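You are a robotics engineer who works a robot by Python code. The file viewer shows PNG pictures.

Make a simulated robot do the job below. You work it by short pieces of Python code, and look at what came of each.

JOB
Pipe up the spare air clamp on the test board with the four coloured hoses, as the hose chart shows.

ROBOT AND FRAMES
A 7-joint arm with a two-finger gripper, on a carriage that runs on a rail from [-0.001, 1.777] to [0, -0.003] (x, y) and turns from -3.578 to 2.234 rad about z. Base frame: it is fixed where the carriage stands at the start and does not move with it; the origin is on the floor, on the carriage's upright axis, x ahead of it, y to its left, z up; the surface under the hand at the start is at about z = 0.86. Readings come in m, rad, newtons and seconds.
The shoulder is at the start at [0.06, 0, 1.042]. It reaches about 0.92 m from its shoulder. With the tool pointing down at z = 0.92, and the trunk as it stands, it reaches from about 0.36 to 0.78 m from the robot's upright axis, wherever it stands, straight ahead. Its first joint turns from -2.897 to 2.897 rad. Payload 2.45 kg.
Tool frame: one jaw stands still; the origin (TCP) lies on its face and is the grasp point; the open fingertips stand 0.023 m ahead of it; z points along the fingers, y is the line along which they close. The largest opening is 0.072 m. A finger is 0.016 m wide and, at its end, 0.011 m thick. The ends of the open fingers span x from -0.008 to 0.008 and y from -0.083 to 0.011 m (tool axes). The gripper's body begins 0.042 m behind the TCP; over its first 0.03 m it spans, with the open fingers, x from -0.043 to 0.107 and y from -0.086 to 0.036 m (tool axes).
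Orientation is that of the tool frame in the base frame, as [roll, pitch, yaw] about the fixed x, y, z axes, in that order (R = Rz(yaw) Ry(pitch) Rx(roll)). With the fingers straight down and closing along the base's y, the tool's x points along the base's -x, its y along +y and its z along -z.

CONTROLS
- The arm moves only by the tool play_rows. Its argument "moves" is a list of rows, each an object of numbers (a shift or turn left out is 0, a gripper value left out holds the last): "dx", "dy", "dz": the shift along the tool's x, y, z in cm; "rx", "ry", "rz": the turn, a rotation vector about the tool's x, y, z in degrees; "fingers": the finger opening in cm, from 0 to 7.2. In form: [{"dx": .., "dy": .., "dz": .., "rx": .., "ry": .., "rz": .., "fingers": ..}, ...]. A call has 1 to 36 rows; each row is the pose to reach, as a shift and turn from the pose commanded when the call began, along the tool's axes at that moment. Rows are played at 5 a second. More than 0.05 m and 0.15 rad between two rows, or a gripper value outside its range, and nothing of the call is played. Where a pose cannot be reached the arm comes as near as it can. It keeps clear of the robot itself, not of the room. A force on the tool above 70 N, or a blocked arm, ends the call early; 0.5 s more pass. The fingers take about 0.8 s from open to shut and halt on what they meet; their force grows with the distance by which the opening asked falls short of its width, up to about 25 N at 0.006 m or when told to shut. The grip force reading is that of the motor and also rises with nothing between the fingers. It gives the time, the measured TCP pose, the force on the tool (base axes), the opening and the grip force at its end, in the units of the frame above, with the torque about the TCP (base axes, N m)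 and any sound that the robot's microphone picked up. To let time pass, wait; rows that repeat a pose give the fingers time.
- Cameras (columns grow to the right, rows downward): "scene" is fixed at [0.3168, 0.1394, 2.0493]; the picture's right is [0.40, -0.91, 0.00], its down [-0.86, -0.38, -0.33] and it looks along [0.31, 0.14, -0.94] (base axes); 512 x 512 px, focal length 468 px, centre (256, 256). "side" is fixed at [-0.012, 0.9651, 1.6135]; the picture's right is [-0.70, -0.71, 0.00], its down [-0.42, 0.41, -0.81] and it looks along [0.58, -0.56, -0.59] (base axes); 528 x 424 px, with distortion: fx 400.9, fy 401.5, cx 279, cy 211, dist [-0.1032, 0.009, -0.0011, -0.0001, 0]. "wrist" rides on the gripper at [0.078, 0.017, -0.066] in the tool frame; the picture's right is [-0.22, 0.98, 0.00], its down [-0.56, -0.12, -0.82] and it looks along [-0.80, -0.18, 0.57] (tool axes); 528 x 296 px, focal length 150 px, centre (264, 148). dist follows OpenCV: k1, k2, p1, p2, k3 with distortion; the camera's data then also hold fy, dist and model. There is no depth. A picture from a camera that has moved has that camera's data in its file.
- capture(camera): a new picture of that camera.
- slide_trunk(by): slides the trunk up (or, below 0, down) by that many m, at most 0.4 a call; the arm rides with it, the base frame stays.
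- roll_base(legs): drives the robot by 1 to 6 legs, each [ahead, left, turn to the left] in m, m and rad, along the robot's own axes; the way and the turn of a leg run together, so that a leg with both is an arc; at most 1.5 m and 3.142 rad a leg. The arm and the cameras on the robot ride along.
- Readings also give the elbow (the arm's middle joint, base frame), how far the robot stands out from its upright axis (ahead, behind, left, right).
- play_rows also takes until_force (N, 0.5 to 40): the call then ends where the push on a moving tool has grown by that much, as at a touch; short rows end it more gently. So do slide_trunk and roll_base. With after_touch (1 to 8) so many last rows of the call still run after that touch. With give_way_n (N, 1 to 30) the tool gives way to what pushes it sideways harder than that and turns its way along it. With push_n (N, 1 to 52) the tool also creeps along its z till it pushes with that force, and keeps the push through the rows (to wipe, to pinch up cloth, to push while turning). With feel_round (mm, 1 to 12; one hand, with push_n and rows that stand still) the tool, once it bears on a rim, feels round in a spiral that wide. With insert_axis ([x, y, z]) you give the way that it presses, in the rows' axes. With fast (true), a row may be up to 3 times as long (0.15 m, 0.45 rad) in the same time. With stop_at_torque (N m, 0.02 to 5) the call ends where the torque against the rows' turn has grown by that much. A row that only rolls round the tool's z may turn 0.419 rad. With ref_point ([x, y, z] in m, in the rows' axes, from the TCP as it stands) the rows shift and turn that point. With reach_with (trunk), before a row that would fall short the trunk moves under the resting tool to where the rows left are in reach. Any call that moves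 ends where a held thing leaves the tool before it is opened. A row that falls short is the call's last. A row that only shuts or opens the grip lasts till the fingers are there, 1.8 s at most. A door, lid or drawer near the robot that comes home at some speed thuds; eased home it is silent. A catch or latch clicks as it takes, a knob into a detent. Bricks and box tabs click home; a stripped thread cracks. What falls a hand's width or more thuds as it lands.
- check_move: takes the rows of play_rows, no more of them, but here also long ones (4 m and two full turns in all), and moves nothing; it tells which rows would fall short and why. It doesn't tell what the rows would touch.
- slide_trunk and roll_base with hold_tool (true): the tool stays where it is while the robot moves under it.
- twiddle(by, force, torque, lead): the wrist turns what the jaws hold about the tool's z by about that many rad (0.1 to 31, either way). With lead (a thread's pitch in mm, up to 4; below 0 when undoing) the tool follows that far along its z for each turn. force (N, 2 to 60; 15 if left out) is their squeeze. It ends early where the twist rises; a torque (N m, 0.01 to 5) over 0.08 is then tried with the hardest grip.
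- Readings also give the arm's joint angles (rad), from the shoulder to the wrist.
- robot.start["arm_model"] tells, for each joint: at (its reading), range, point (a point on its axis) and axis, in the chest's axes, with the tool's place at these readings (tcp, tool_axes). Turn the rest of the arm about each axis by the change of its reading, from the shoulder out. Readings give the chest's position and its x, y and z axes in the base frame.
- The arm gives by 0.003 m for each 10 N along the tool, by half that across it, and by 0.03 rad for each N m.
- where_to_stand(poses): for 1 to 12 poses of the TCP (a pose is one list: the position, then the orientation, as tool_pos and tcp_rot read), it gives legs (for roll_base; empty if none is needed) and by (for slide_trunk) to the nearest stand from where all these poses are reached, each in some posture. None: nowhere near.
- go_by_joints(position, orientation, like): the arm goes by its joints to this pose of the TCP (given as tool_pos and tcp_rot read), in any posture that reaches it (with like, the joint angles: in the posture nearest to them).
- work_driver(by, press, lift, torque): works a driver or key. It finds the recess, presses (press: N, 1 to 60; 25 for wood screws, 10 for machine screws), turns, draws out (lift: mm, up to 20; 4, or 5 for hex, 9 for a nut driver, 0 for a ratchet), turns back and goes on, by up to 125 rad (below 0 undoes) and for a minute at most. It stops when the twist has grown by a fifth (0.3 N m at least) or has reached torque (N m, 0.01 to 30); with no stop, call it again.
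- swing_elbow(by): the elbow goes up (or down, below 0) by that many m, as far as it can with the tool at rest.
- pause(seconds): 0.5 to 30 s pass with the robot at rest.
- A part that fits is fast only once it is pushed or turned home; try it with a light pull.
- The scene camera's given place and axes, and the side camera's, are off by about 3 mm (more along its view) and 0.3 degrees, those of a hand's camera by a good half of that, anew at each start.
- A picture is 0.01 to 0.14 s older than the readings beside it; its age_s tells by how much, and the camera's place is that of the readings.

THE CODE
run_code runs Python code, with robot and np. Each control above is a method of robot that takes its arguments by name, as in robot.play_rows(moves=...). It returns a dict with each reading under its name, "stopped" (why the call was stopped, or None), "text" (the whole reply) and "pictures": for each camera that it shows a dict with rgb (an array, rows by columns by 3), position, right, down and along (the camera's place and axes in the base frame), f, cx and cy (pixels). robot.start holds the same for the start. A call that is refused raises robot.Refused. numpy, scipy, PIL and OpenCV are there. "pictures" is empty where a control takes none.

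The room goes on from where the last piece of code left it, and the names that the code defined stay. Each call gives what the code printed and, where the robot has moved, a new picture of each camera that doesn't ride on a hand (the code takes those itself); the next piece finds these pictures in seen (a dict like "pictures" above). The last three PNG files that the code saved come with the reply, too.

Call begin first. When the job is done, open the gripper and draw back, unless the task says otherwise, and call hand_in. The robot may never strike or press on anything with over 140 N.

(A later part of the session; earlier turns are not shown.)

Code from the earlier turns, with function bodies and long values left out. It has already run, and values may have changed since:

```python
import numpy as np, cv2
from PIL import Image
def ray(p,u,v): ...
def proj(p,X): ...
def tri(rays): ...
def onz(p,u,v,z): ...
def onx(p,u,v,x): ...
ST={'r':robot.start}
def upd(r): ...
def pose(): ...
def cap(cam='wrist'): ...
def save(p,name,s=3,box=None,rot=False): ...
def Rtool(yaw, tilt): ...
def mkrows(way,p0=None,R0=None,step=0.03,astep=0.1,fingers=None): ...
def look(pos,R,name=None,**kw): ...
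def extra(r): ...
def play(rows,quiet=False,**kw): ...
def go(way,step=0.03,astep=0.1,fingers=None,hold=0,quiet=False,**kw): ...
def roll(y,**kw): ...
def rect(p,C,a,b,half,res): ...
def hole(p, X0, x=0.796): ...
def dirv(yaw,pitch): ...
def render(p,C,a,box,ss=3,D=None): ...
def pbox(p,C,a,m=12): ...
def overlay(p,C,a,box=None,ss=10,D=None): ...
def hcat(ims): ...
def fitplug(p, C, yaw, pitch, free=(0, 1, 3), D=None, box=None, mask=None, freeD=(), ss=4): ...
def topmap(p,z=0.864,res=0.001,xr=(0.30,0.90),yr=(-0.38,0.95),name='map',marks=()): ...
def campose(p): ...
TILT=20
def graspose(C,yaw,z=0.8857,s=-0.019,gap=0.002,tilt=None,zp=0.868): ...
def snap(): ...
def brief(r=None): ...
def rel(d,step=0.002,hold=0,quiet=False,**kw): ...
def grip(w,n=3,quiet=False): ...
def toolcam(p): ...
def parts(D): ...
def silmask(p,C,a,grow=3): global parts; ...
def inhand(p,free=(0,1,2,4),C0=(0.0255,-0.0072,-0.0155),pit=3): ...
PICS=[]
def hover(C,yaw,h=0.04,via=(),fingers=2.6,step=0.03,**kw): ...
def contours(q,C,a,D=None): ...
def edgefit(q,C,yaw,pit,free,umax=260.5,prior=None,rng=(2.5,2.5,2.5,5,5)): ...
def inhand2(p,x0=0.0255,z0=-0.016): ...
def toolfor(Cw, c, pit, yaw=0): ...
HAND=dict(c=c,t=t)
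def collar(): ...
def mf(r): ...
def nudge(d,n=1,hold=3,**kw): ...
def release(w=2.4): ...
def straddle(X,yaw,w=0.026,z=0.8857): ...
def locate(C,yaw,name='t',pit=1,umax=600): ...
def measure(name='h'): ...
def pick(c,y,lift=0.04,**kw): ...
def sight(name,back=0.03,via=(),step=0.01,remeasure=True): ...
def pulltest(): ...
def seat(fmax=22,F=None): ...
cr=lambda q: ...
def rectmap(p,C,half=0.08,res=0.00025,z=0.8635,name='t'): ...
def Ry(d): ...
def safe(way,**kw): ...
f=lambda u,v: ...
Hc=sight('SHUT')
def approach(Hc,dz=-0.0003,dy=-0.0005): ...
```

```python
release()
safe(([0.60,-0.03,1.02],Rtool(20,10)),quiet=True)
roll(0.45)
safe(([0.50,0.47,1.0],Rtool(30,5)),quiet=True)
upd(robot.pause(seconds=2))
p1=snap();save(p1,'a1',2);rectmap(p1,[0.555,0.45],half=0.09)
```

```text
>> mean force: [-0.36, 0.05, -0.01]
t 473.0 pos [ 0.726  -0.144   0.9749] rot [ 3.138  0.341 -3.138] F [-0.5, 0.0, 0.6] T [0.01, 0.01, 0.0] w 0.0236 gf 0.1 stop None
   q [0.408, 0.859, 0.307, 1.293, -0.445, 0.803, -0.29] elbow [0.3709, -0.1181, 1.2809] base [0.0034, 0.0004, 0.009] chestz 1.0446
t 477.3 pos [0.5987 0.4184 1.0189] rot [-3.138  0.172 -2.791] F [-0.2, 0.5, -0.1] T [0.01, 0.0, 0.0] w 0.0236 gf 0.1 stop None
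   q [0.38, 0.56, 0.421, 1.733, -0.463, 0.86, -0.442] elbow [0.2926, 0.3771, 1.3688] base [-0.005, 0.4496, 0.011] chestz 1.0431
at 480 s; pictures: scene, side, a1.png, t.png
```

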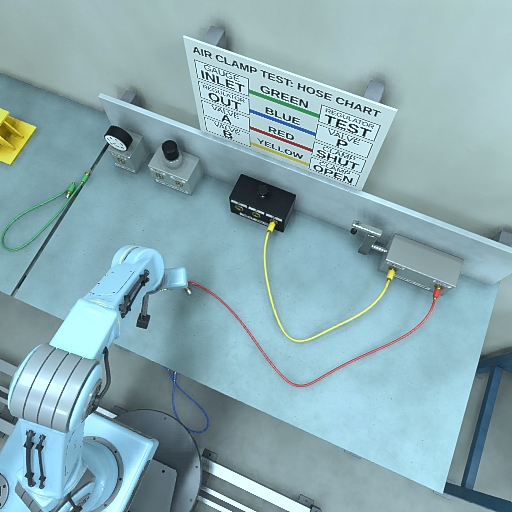

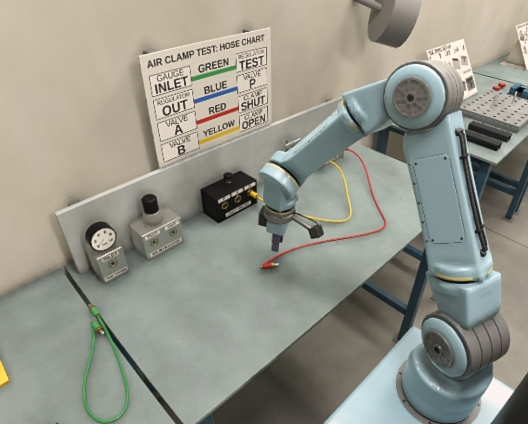

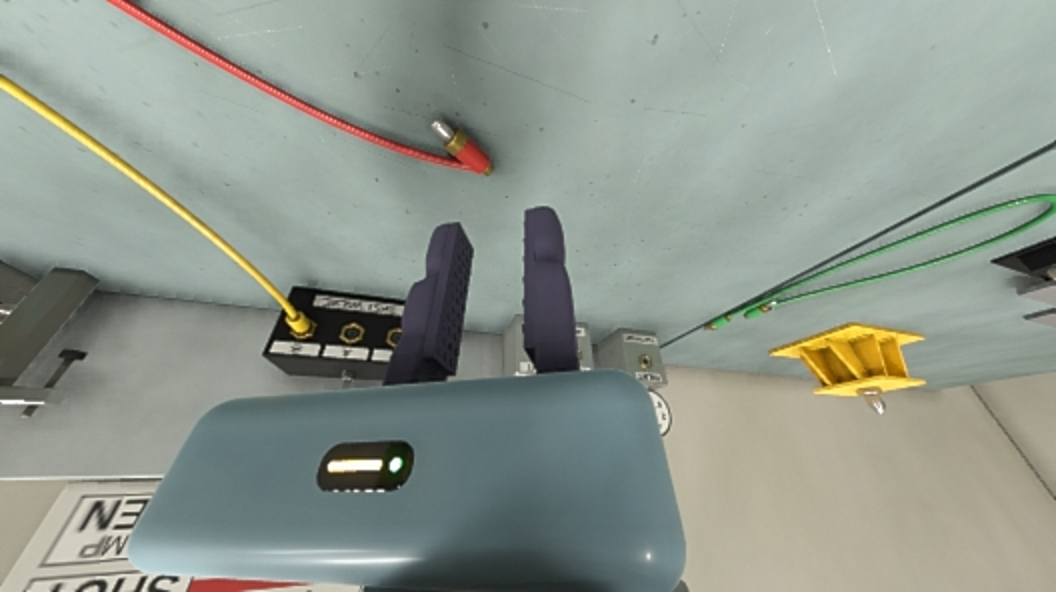

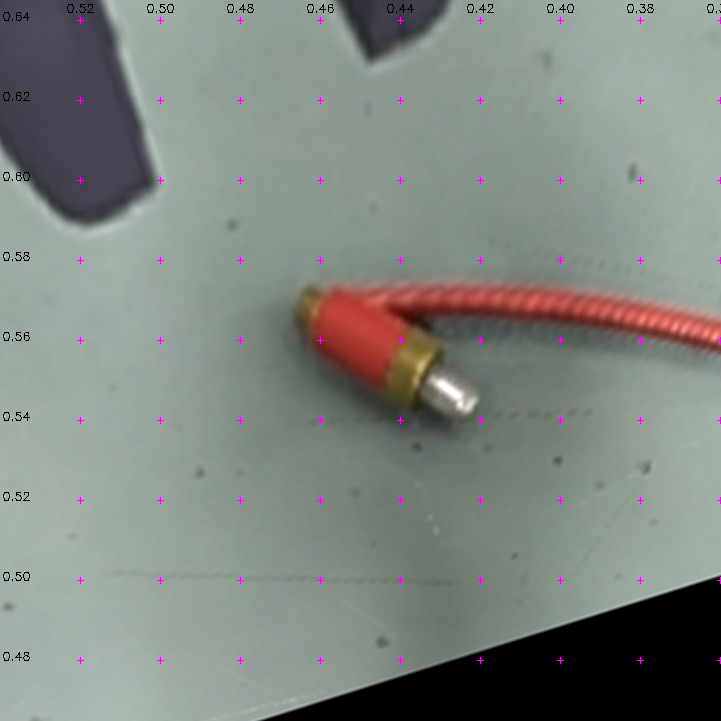

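```python
def nipple_hover(C,yw,name='t',rng=(4,4,0,8,0),w=1.3):
    C=np.array([C[0],C[1],0.868])
    R=Rtool(yw-180,0);G=C+0.0095*dirv(yw,0);P=G+R[:,1]*0.0065;P[2]=0.8865
    safe([(P+[0,0,0.06]+R[:,1]*0.02,R)],fingers=3.5,step=0.015,hold=2,quiet=True)
    p=snap();c,y,t,e=edgefit(p,C,yw,0,(0,1,3),umax=600,rng=rng);c,y,t,e=edgefit(p,c,y,0,(0,1,3),umax=600,rng=(1,1,0,3,0));print(c,y,e)
    im1=overlay(p,c,dirv(y,0),ss=8)
    R=Rtool(y-180,0);G=c+0.0095*dirv(y,0);P=G+R[:,1]*0.0065;P[2]=0.8865
    safe([(P+[0,0,0.045],R),(P+[0,0,0.018],R)],fingers=w,step=0.01,hold=2,quiet=True)
    p=snap()
    Image.fromarray(hcat([im1,np.array(Image.fromarray(p['rgb']).crop((190,50,330,170)).resize((700,600),Image.BICUBIC)),overlay(p,c,dirv(y,0),ss=8)])).save(name+'.png')
    return c,y
c,yw=nipple_hover([0.546,0.433],238)
```

```text
>> mean force: [-0.13, -0.61, 0.28]
[0.5469 0.4333 0.868 ] 238.37925954179806 -10.527979072928428
   >> mean force: [-0.2, -0.13, 0.22]
at 484 s; pictures: scene, side, t.png
```

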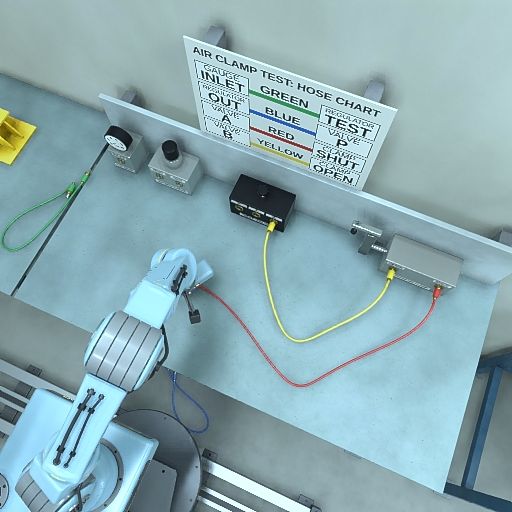

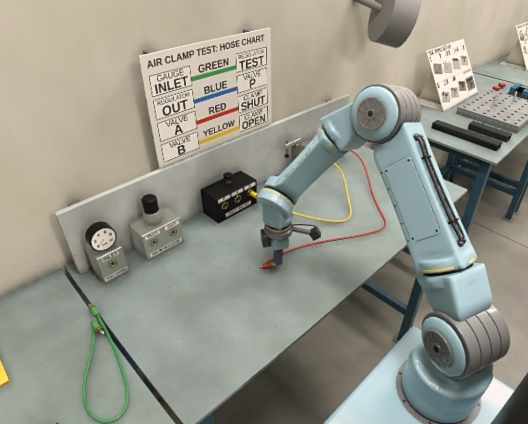

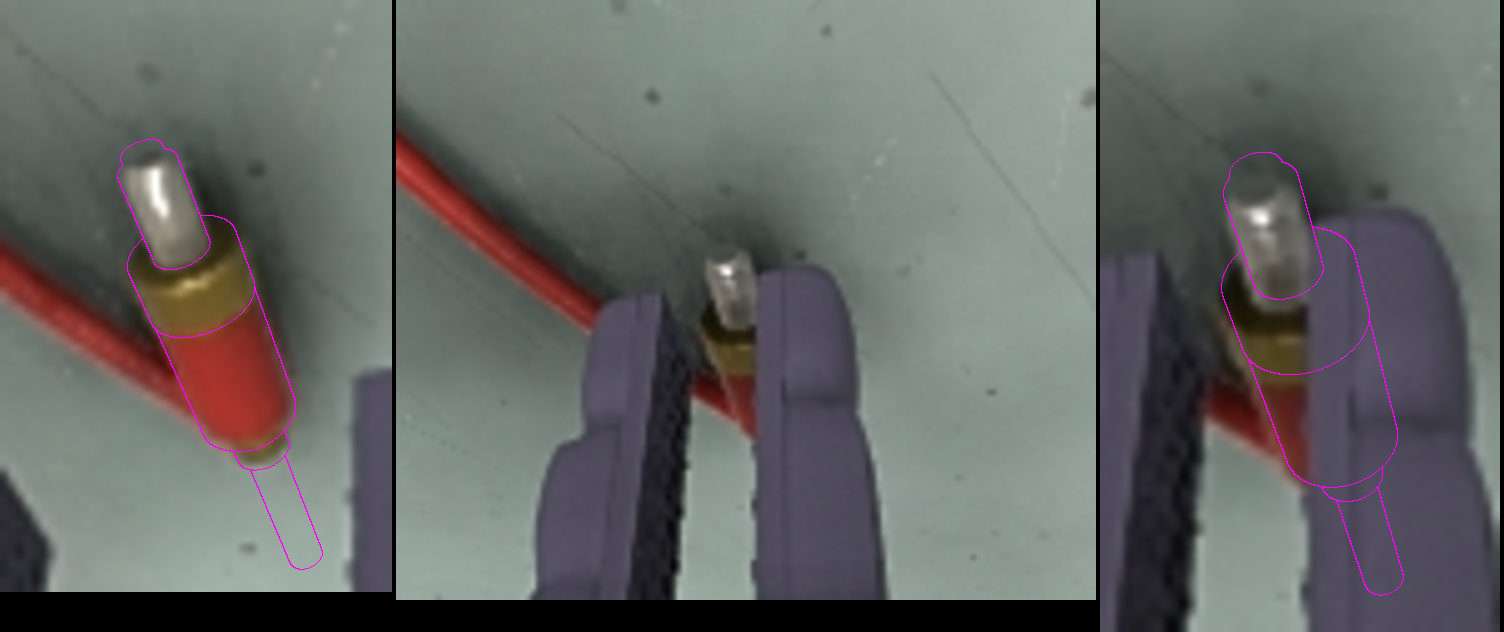

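```python
def unfold(c,yw,hd1,J1=None):
    R=Rtool(yw-180,0);G=c+0.0095*dirv(yw,0);P=G+R[:,1]*0.006;P[2]=0.886
    r=go((P,R),step=0.002,until_force=2.5,quiet=True)
    snap();print('down',pose()[0])
    if pose()[0][2]>0.889: print('TOO HIGH');return False
    grip(0.0,quiet=True);w=ST['r']['gripper_width'];print('w',w)
    if not 0.006<w<0.009: return False
    P0,R0=pose()
    J0=P0-R0[:,1]*0.004-0.046*dirv(yw,0)
    J1=J0 if J1 is None else np.array([J1[0],J1[1],J0[2]])
    way=[]
    for f in np.linspace(0,1,15):
        hd=yw+(hd1-yw)*f;R=Rtool(hd-180,0);J=J0+(J1-J0)*f
        P=J+R[:,1]*0.004+0.046*dirv(hd,0);P[2]=P0[2]+0.002;way.append((P,R))
    if safe(way,astep=0.11,hold=5) is None: return False
    rel([0,0,-0.002],hold=2,quiet=True)
    grip(1.4,n=6,quiet=True)
    P,R=pose();go((P+R[:,1]*0.002+[0,0,0.002],R),hold=3,quiet=True)
    rel([0,0,0.06],step=0.01,quiet=True)
    print('collar should be at',J1+0.036*dirv(hd1,0));return True
ok=unfold(c,yw,92,J1=[0.57,0.465])
topmap(cap('scene'),yr=(-0.35,1.05))
```

```text
down [0.5365 0.4278 0.8856]
   >> mean force: [0.11, -0.02, 0.07]
w 0.0078
t 494.1 pos [0.5725 0.5121 0.8894] rot [ 3.14  -0.003  1.605] F [-1.0, 0.0, -0.5] T [-0.02, 0.03, -0.03] w 0.0078 gf 24.8 stop None
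   q [-0.276, 0.752, -0.232, 1.803, 0.094, 0.714, 1.234] elbow [0.3542, 0.5272, 1.3123] base [0.0008, 0.4516, 0.008] chestz 1.0428
   >> mean force: [0.0, -0.15, -0.3]
   >> mean force: [0.04, 0.16, -0.44]
   >> mean force: [0.15, -0.02, 0.14]
   >> mean force: [0.09, -0.04, 0.22]
collar should be at [0.5687 0.501  0.8868]
at 500 s; pictures: scene, side, map.png
```

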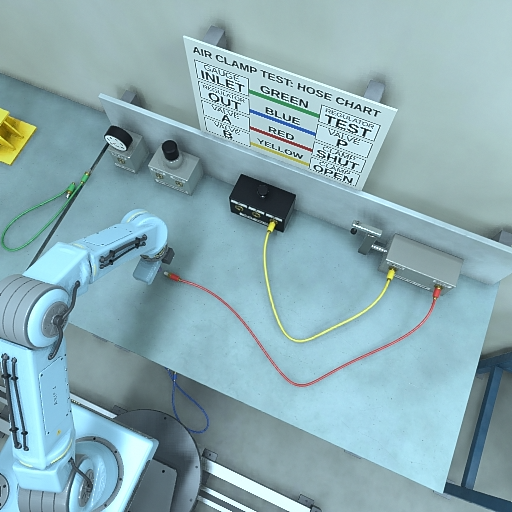

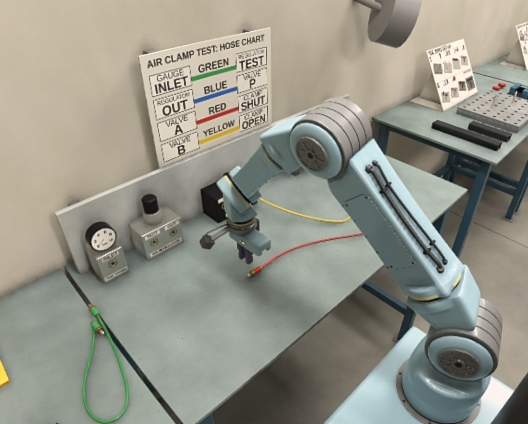

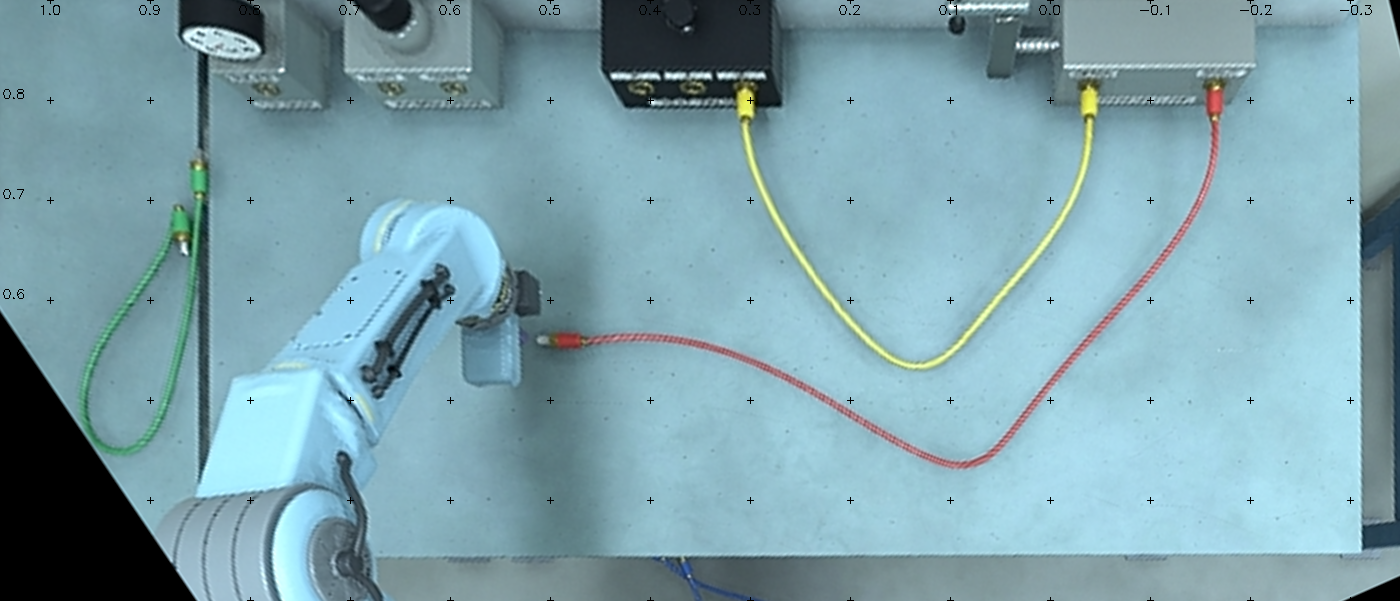

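```python
safe([([0.56,0.49,0.95],Rtool(0,10))],astep=0.12,quiet=True)
hover([0.564,0.499],90,h=0.045)
c,y=locate([0.564,0.499],90)
```

```text
t 506.1 pos [0.556  0.4736 0.9311] rot [-3.137  0.347 -1.575] F [0.4, 0.0, 0.8] T [0.0, -0.02, -0.01] w 0.0263 gf 0.0 stop None
   q [0.675, 0.845, 0.878, 1.869, -0.632, 0.796, -1.433] elbow [0.331, 0.2753, 1.2938] base [0.0008, 0.4516, 0.008] chestz 1.0432
plug [0.5647 0.4976 0.8685] 88.2 -11.46
at 506 s; pictures: scene, side, t.png
```

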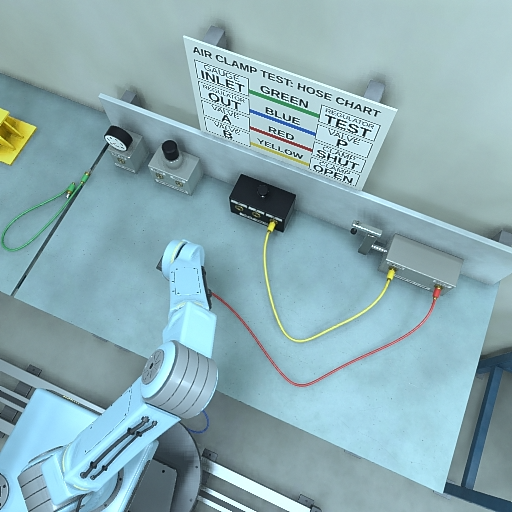

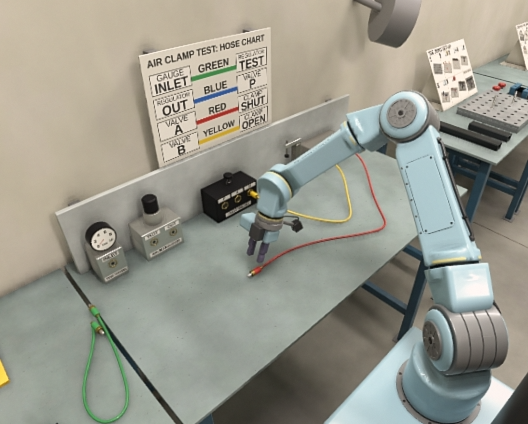

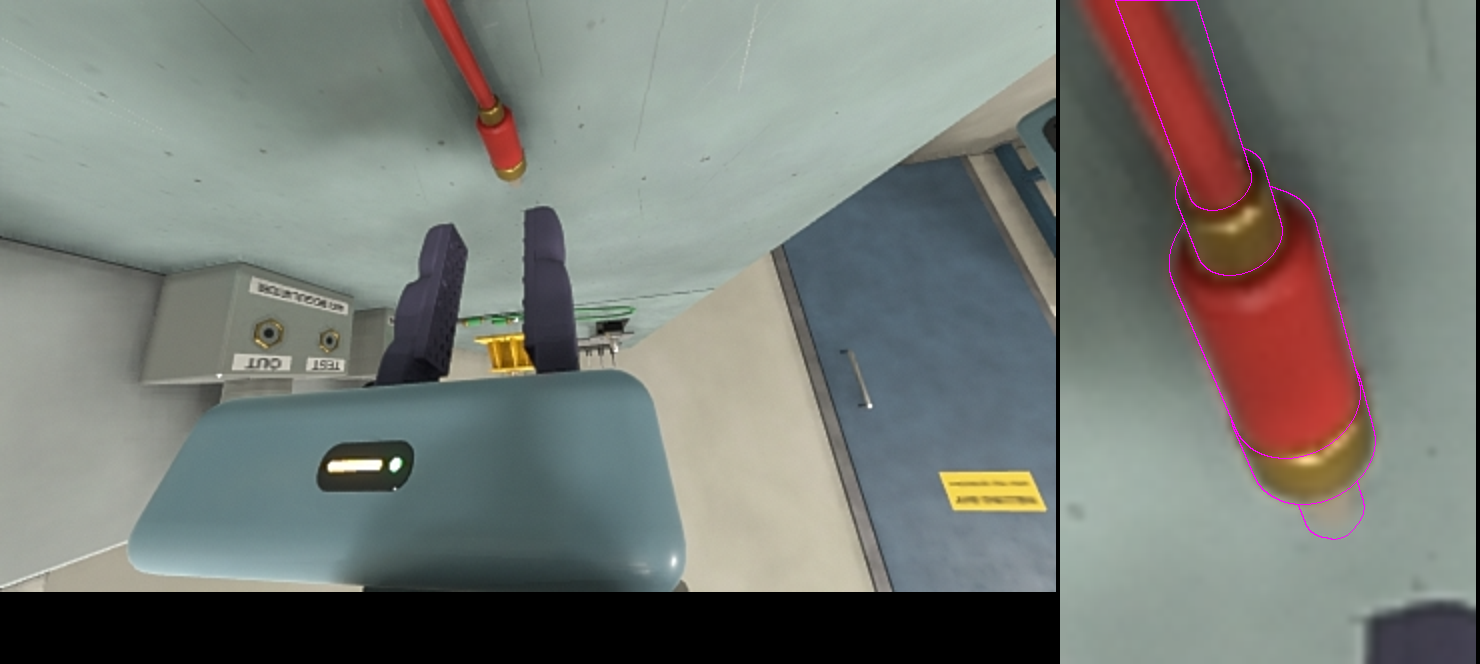

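```python
if pick(c,y):
    Hc=sight('A',via=[([0.63,0.42,0.94],Rtool(50,TILT)),([0.705,0.365,0.95],Rtool(0,TILT))])
```

```text
t 510.2 pos [0.5541 0.4728 0.8843] rot [ 3.138  0.345 -1.603] F [-0.3, -0.2, 0.8] T [-0.06, 0.01, -0.01] w 0.0263 gf 0.0 stop stopped in row 10: the force on the tool changed by as much as was asked; the commanded pose now lies on the row's line, as far along as the tool got
   q [0.634, 0.911, 0.801, 1.888, -0.651, 0.684, -1.367] elbow [0.3481, 0.2755, 1.2716] base [0.0008, 0.4516, 0.008] chestz 1.0432
   >> stopped in row 10: the force on the tool changed by as much as was asked; the commanded pose now lies on the row's line, as far along as the tool got
down at [0.5541 0.473  0.8844]
   >> mean force: [0.06, -0.09, 0.38]
width 0.0136
inhand [ 0.0258 -0.0071 -0.0164] 1.0 -7.2 w 0.0136
inhand [ 0.0247 -0.0069 -0.0155] 1.9 -6.2 w 0.0136
   >> mean force: [0.06, -0.02, -0.19]
port [0.796  0.3471 0.9155] 0.2 vs [0.796  0.3477 0.916 ]
at 520 s; pictures: scene, side, h.png, g.png
```

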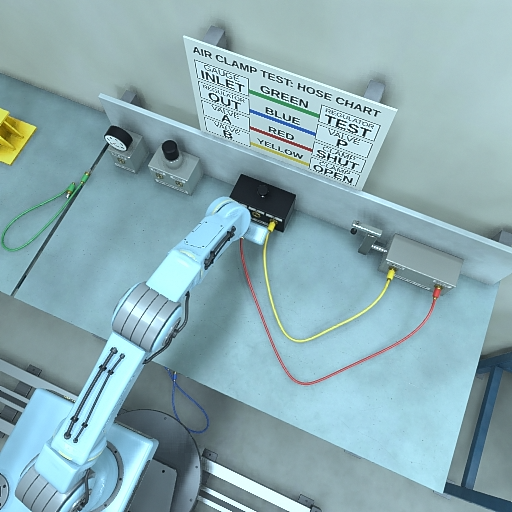

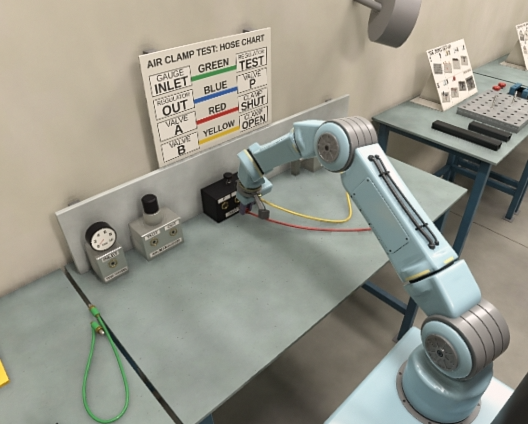

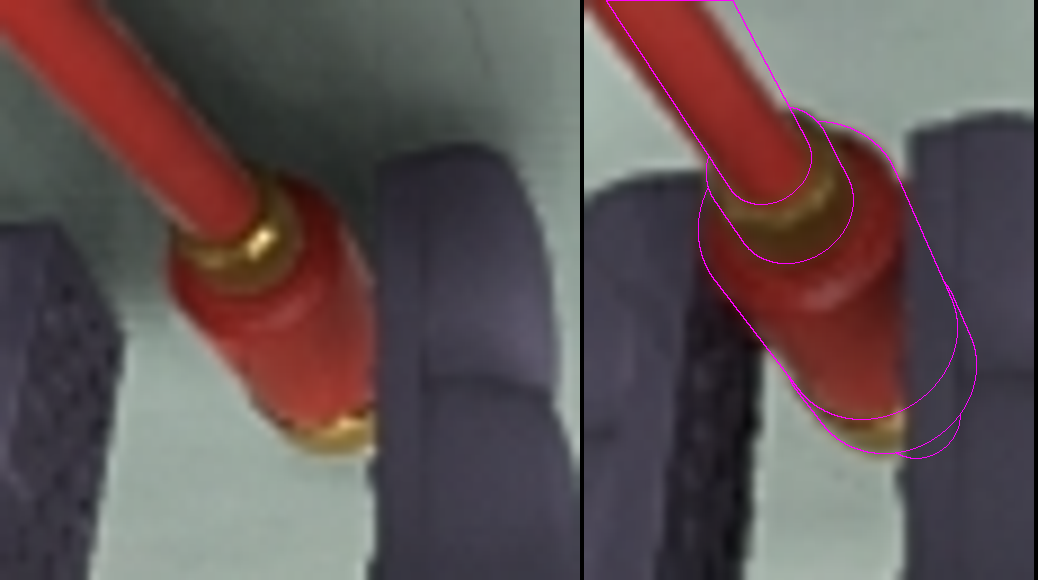

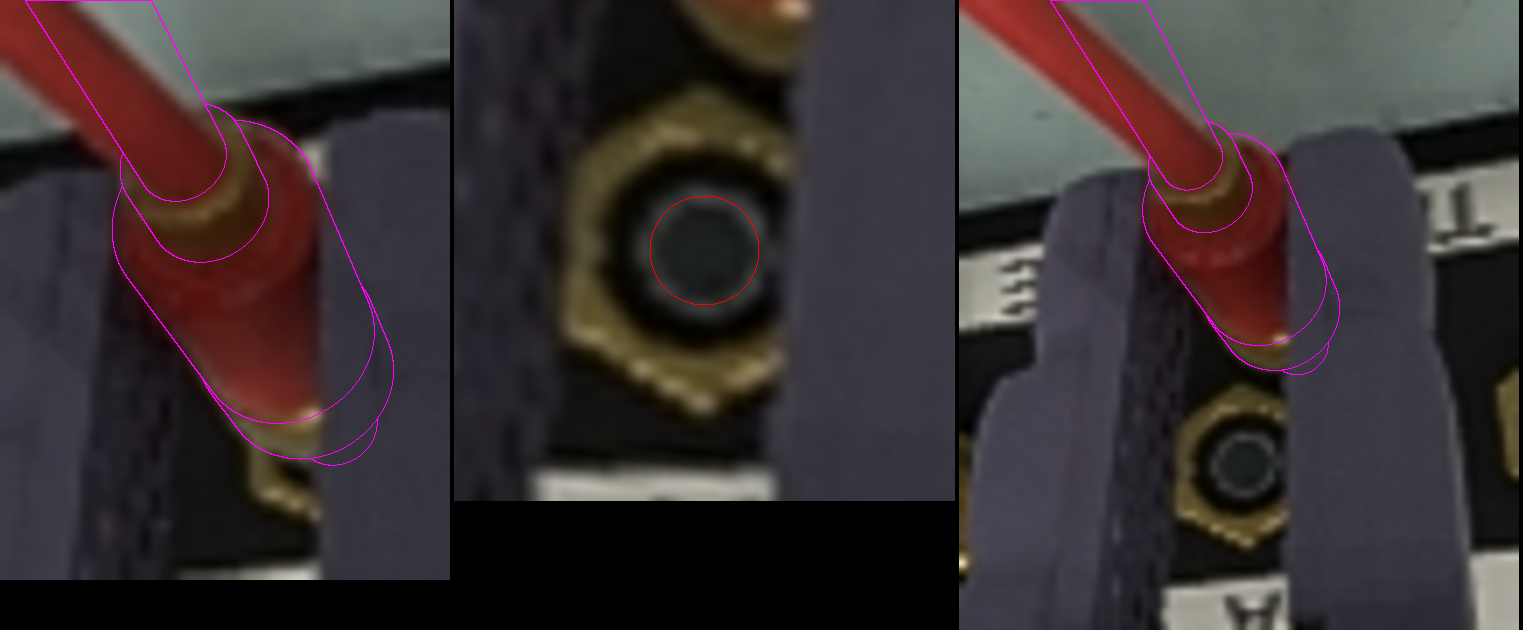

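```python
HAND.update(c=np.array([0.0254,-0.007,-0.0161]),t=1.3)
ok=False
if approach(Hc):
    if seat(): print('snapped');ok=pulltest()
save(snap(),'a1',6,box=(190,70,330,190))
if ok:
    release(2.2)
    safe(([0.66,0.42,1.02],Rtool(0,TILT)),quiet=True)
    save(snap(),'a2',2,rot=True)
```

```text
>> mean force: [-0.03, -0.49, -0.85]
pre collar [0.7741 0.3474 0.9149] port [0.796  0.3471 0.9155]
touch collar [0.7864 0.3465 0.9151] F [-0.3, 0.3, -0.2] stopped in row 18: t []
collar [0.7873 0.3471 0.9151] F [-3.7   1.35 -0.65] T [0.02, 0.04, 0.0] w 0.0136 []
collar [0.7877 0.3472 0.9151] F [-5.69  0.59  0.02] T [0.0, 0.05, 0.0] w 0.0136 []
collar [0.7896 0.3469 0.9151] F [-4.3   1.94 -0.9 ] T [0.04, 0.08, 0.04] w 0.0136 []
collar [0.7901 0.3465 0.9151] F [-7.06  0.95 -0.72] T [0.04, 0.14, 0.02] w 0.0136 []
collar [0.7909 0.3475 0.9149] F [-8.96  0.55 -0.48] T [0.0, 0.18, -0.07] w 0.0136 []
collar [0.7911 0.3478 0.9156] F [-12.51   1.09  -0.69] T [0.01, 0.19, -0.03] w 0.0136 []
collar [0.7916 0.3475 0.9161] F [-14.61   0.93  -0.09] T [0.02, 0.26, -0.05] w 0.0136 []
collar [0.7919 0.3476 0.9161] F [-16.63   0.57   0.1 ] T [-0.01, 0.29, -0.06] w 0.0136 []
collar [0.7955 0.3478 0.9155] F [-11.95   0.54   0.07] T [0.04, 0.16, -0.03] w 0.0136 ['heard: snap']
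collar [0.7965 0.3479 0.9155] F [-13.3    0.52   0.15] T [-0.01, 0.2, -0.04] w 0.0136 []
collar [0.7965 0.348  0.9155] F [-16.67   0.76   0.11] T [0.01, 0.2, -0.06] w 0.0136 []
snapped
collar [0.7964 0.3476 0.9156] F [-3.82  1.17 -1.97] T [-0.01, 0.07, 0.0] w 0.0136 []
collar [0.7964 0.3477 0.9155] F [-2.26 -0.57 -2.2 ] T [0.0, 0.12, -0.02] w 0.0136 []
collar [0.7969 0.3478 0.9156] F [-0.28 -0.26 -2.52] T [0.01, 0.09, 0.02] w 0.0136 []
collar [0.7966 0.3475 0.9153] F [ 3.16 -0.46 -3.23] T [-0.01, 0.02, -0.01] w 0.0136 []
collar [0.7971 0.3473 0.9154] F [ 5.89 -0.61 -3.43] T [0.0, 0.05, 0.04] w 0.0136 []
collar [0.7965 0.3477 0.9155] F [-0.41 -0.15 -2.59] T [0.01, 0.06, 0.04] w 0.0136 []
HOLDS
   >> mean force: [0.09, 0.85, -0.38]
t 545.6 pos [0.7247 0.3576 0.9749] rot [ 3.138  0.33  -3.139] F [0.1, 0.1, 0.5] T [0.0, 0.0, -0.03] w 0.0219 gf 0.0 stop None
   q [0.267, 0.826, 0.192, 1.332, -0.344, 0.777, -0.26] elbow [0.3739, 0.3751, 1.2897] base [0.0008, 0.4516, 0.008] chestz 1.0435
at 547 s; pictures: scene, side, a1.png, a2.png
```

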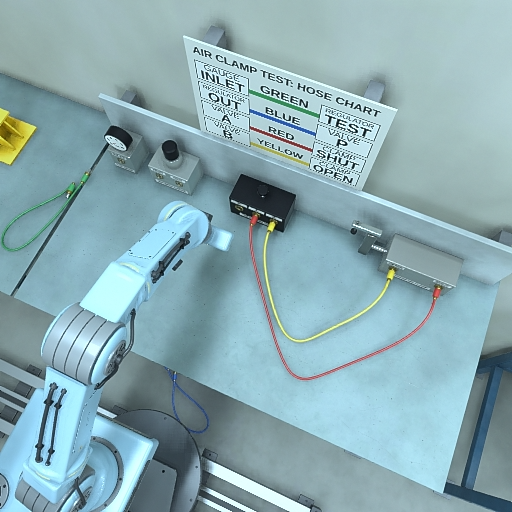

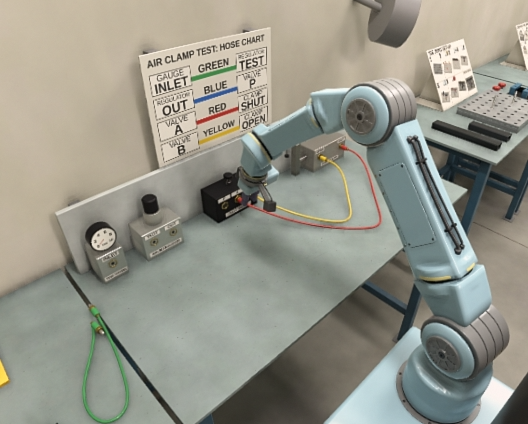

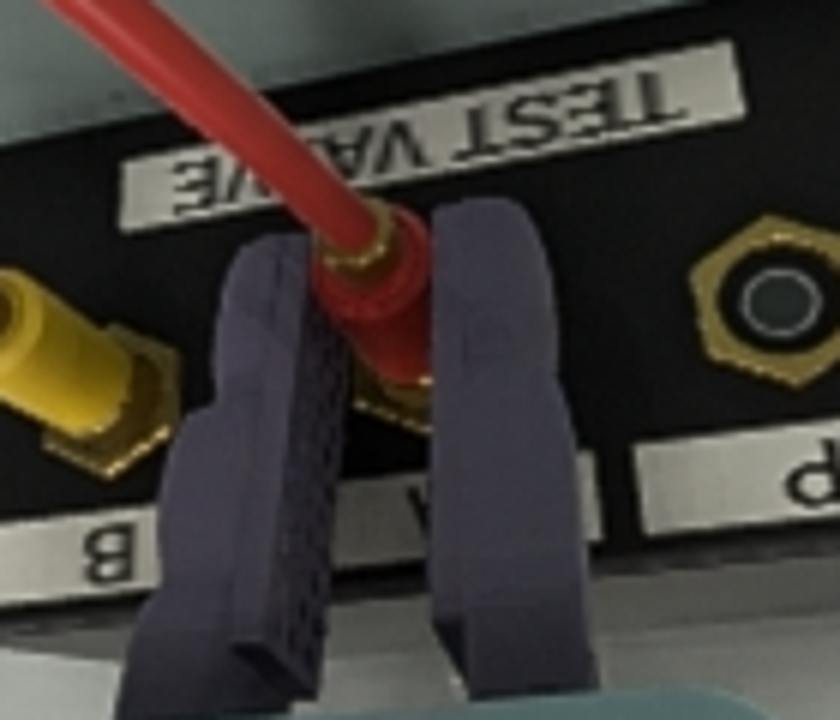

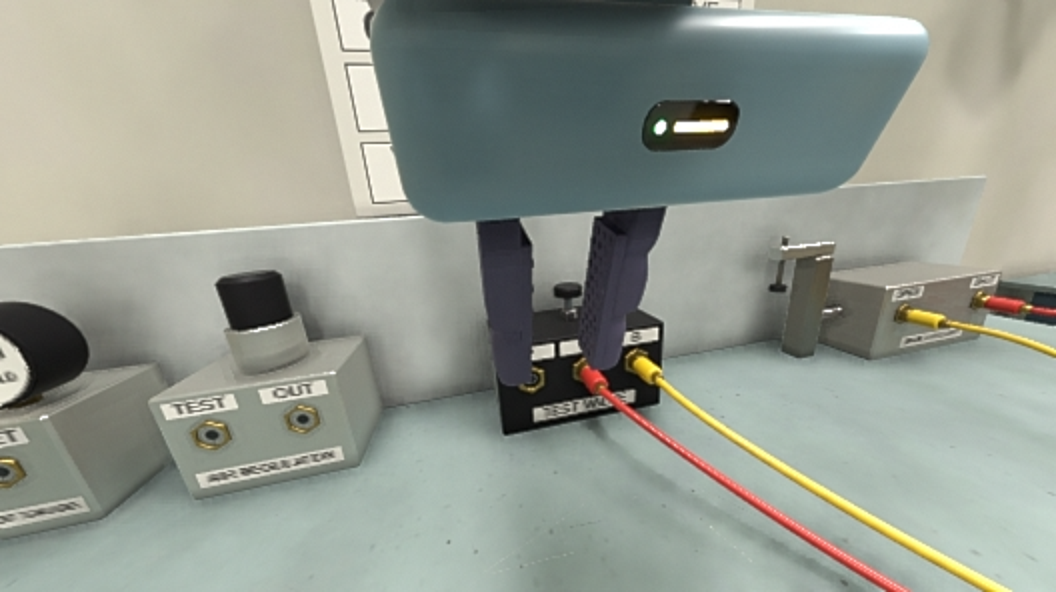

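```python
safe(([0.50,0.45,1.15],Rtool(0,TILT)),quiet=True)
roll(0.05)
r=upd(robot.roll_base(legs=[[0,0,1.3]]));print(r['text'])
save(snap(),'a1',3)
```

```text
t 551.3 pos [0.5018 0.049  1.1498] rot [-3.139  0.349  3.139] F [-0.7, 0.2, -0.1] T [0.0, 0.02, 0.01] w 0.0219 gf 0.1 stop None
   q [0.208, 0.098, 0.215, 1.979, -0.257, 0.836, -0.185] elbow [0.1386, 0.0452, 1.446] base [0.0012, 0.0538, 0.006] chestz 1.0435
time: 554.8
tool_pos: [0.1295, 0.5344, 1.1506]
tcp_rot: [-3.141, 0.349, -1.834]
force: [-0.4, 0.1, -0.1]
wrist_torque: [-0.01, -0.03, 0.0]
gripper_width: 0.0219
grasp_force: 0.1
joint angles: [0.206, 0.098, 0.215, 1.979, -0.258, 0.836, -0.183]
elbow: [0.0431, 0.1813, 1.4426]
trunk travel left (down, up): [-0.526, 0.064]
robot x, y, heading: [-0.0, 0.0497, 1.312]
stands out: [1.904, 0.286, 0.609, 0.218]
chest position: [-0.0002, 0.0514, 1.0435]
chest axes: [[0.2529, 0.9675, 0.0], [-0.9675, 0.2529, -0.0001], [-0.0001, 0.0, 1.0]]
at 555 s; pictures: scene, side, a1.png
```

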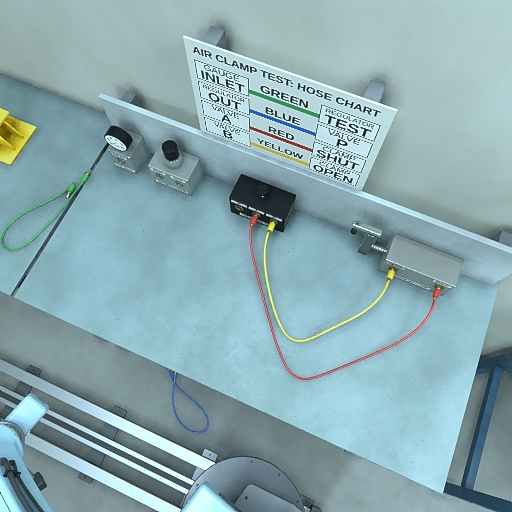

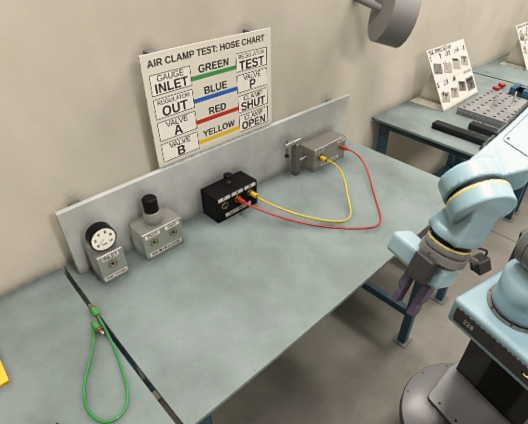

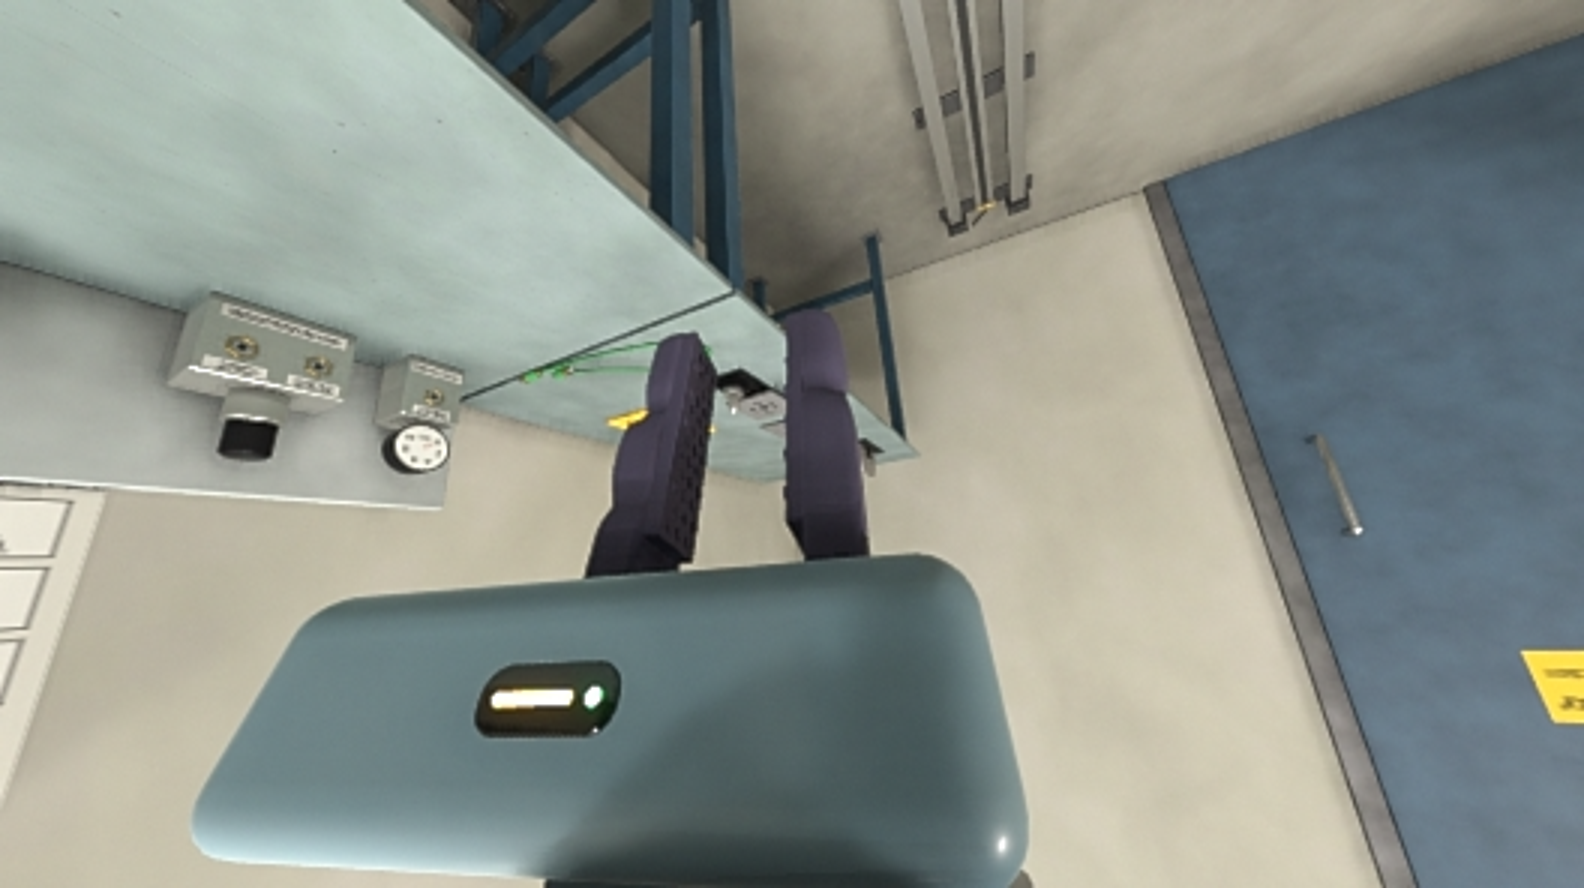

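```python
r=upd(robot.slide_trunk(by=-0.3));brief();extra(r)
r=upd(robot.slide_trunk(by=-0.2));brief();extra(r)
safe([([0.14,0.53,0.45],Rtool(60,10)),([0.20,0.50,0.25],Rtool(45,0))],step=0.025)
p=snap();save(p,'a1',3)
```

```text
t 559.0 pos [0.1307 0.5342 0.8509] rot [-3.141  0.349 -1.835] F [0.0, 0.8, -0.2] T [0.01, -0.01, -0.05] w 0.0219 gf 0.0 stop None
   q [0.199, 0.099, 0.208, 1.983, -0.255, 0.829, -0.182] elbow [0.0441, 0.1844, 1.1465] base [-0.0, 0.0497, 1.312] chestz 0.7447
t 562.0 pos [0.1302 0.5353 0.651 ] rot [-3.141  0.349 -1.835] F [0.4, 0.9, 0.8] T [-0.01, 0.02, -0.01] w 0.0219 gf 0.0 stop None
   q [0.202, 0.099, 0.211, 1.981, -0.257, 0.833, -0.183] elbow [0.0425, 0.181, 0.9445] base [-0.0, 0.0497, 1.312] chestz 0.5456
t 566.0 pos [0.2015 0.4997 0.2498] rot [ 3.14   0.004 -2.353] F [1.3, -0.7, -0.4] T [0.0, 0.01, 0.0] w 0.0219 gf 0.0 stop None
   q [0.201, 0.956, 0.017, 2.061, -0.159, 0.14, 0.424] elbow [0.171, 0.4253, 0.7465] base [-0.0, 0.0497, 1.312] chestz 0.5456
at 566 s; pictures: scene, side, a1.png
```

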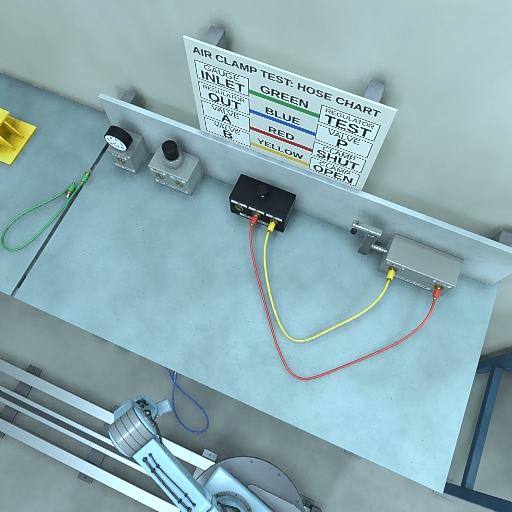

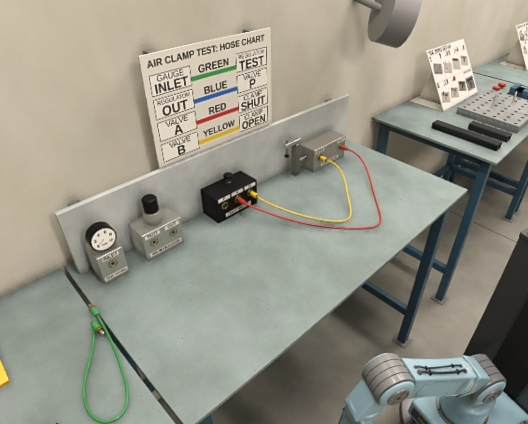

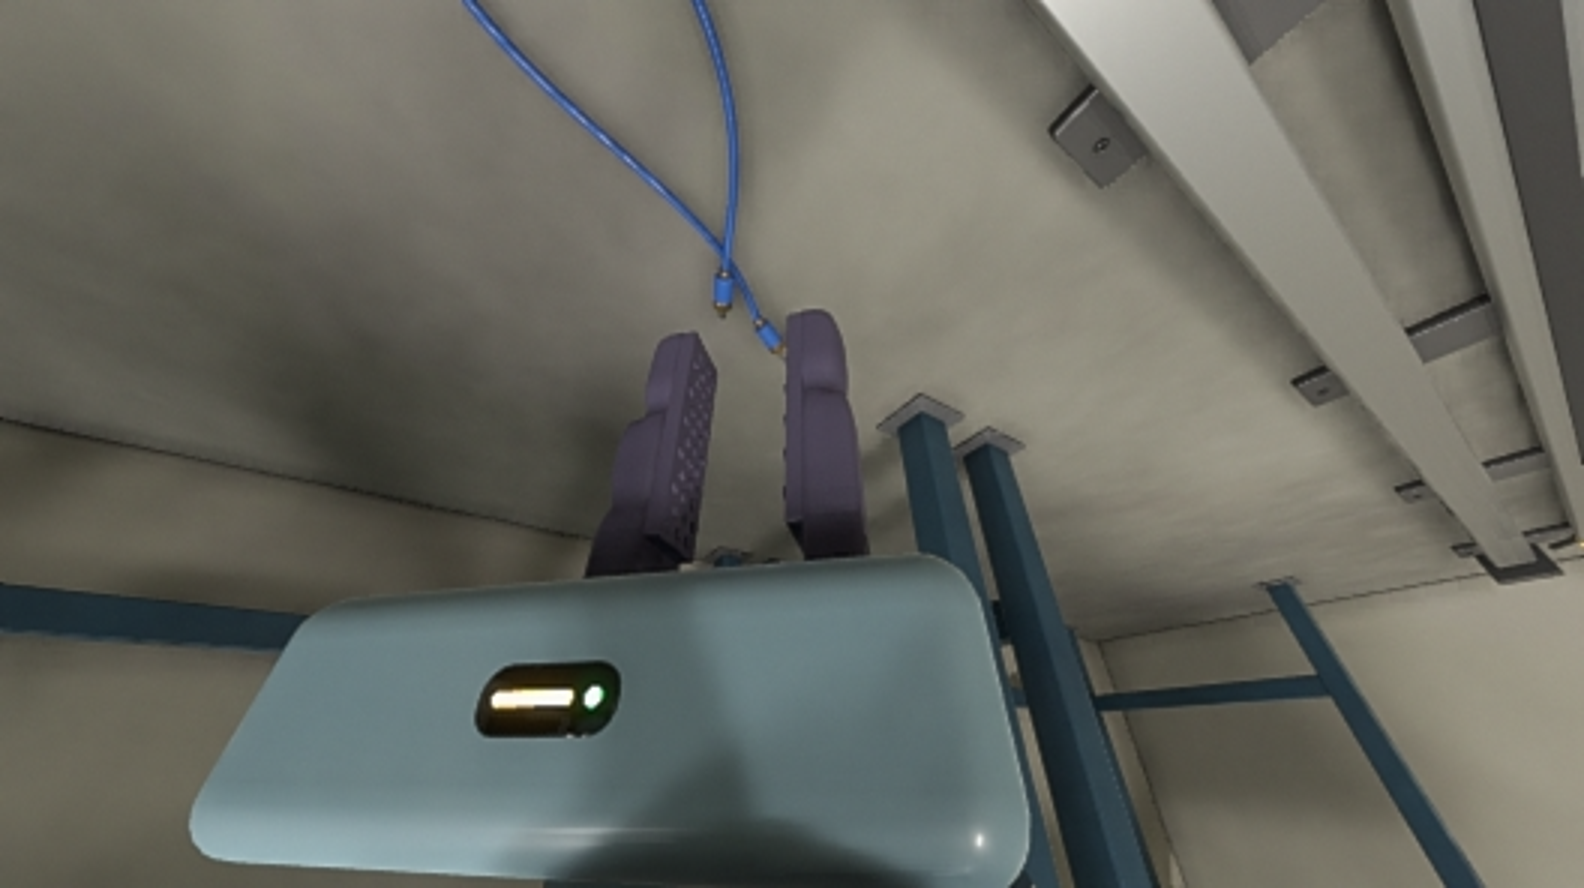

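```python
def pp(p,a,b,z=0.008):
    A=onz(p,a[0]/3,a[1]/3,z);B=onz(p,b[0]/3,b[1]/3,z);return A,np.degrees(np.arctan2(*(A-B)[[1,0]]))
Cb,yb=pp(p,(777,347),(759,321));Ca,ya=pp(p,(722,309),(724,272));print(Cb,yb,Ca,ya)
print('leg',onz(p,920/3,412/3,0))
def graspose_f(C,yaw,h=0.0):
    P,R=graspose([C[0],C[1],0.868],yaw);return P+[0,0,-0.8605+h],R
Pg,Rg=graspose_f(Cb,yb)
way=[([0.22,0.53,0.13],Rtool(50,10)),(Pg+[0,0,0.045],Rg),(Pg,Rg)]
print(Pg,robot.check_move(moves=mkrows(way,step=0.02))['text'])
safe(way[:1],step=0.02,fingers=2.6)
```

```text
[0.3831 0.6002 0.008 ] 58.61378166568005 [0.3713 0.5393 0.008 ] 22.756675717958025
leg [0.3874 0.7891 0.    ]
[0.3618 0.5834 0.0252] every row is in reach
t 567.7 pos [0.2189 0.5286 0.129 ] rot [-3.139  0.168 -2.269] F [-0.4, 0.7, -0.5] T [0.0, 0.03, 0.0] w 0.0256 gf 0.1 stop None
   q [0.113, 1.267, -0.077, 1.874, -0.079, -0.183, 0.48] elbow [0.1638, 0.4767, 0.6312] base [-0.0, 0.0497, 1.312] chestz 0.5456
at 568 s; pictures: scene, side
```

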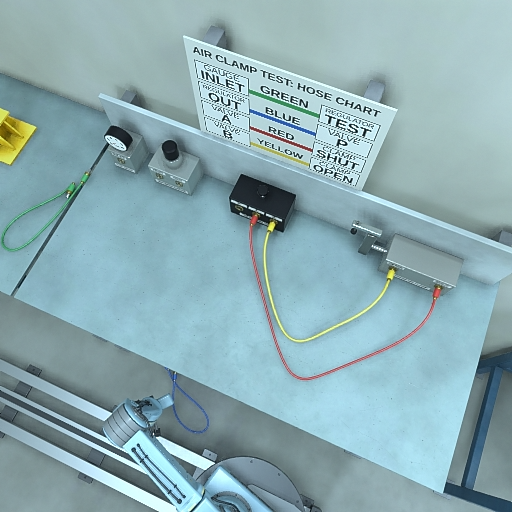

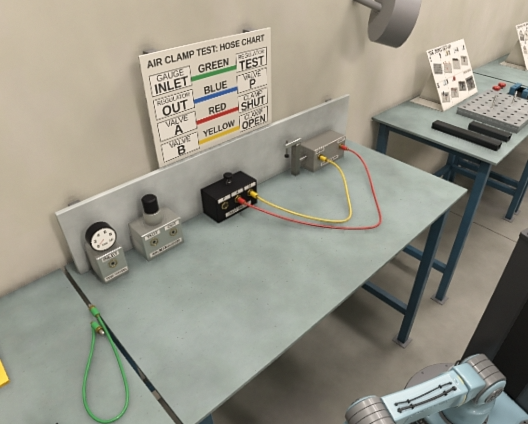

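```python
safe([(Pg+[0,0,0.05],Rg)],step=0.015,hold=1)
def locate_z(C,yaw,z,name='t',pit=1,umax=600):
    p=snap();PICS.append(p);c=np.array([C[0],C[1],z])
    c,y,t,e=edgefit(p,c,yaw,pit,(0,1,3),umax=umax,rng=(7,7,0,12,0))
    c,y,t,e=edgefit(p,c,y,pit,(0,1,3),umax=umax,rng=(1.5,1.5,0,3,0))
    print('plug',c,round(y,1),round(e,2))
    big=np.array(Image.fromarray(p['rgb']).resize((1056,592),Image.BICUBIC))
    Image.fromarray(hcat([big,overlay(p,c,dirv(y,pit),ss=8)])).save(name+'.png')
    return c,y
c,y=locate_z(Cb,yb,0.008)
```

```text
t 570.9 pos [0.3616 0.584  0.0747] rot [-3.139  0.352 -2.117] F [0.2, 0.1, -0.3] T [0.02, 0.0, -0.01] w 0.0256 gf 0.1 stop None
   q [0.379, 1.464, -0.007, 1.422, -0.319, -0.122, 0.297] elbow [0.2545, 0.4366, 0.5516] base [0.0001, 0.0497, 1.312] chestz 0.5456
plug [0.3823 0.6    0.008 ] 60.0 -11.59
at 571 s; pictures: scene, side, t.png
```

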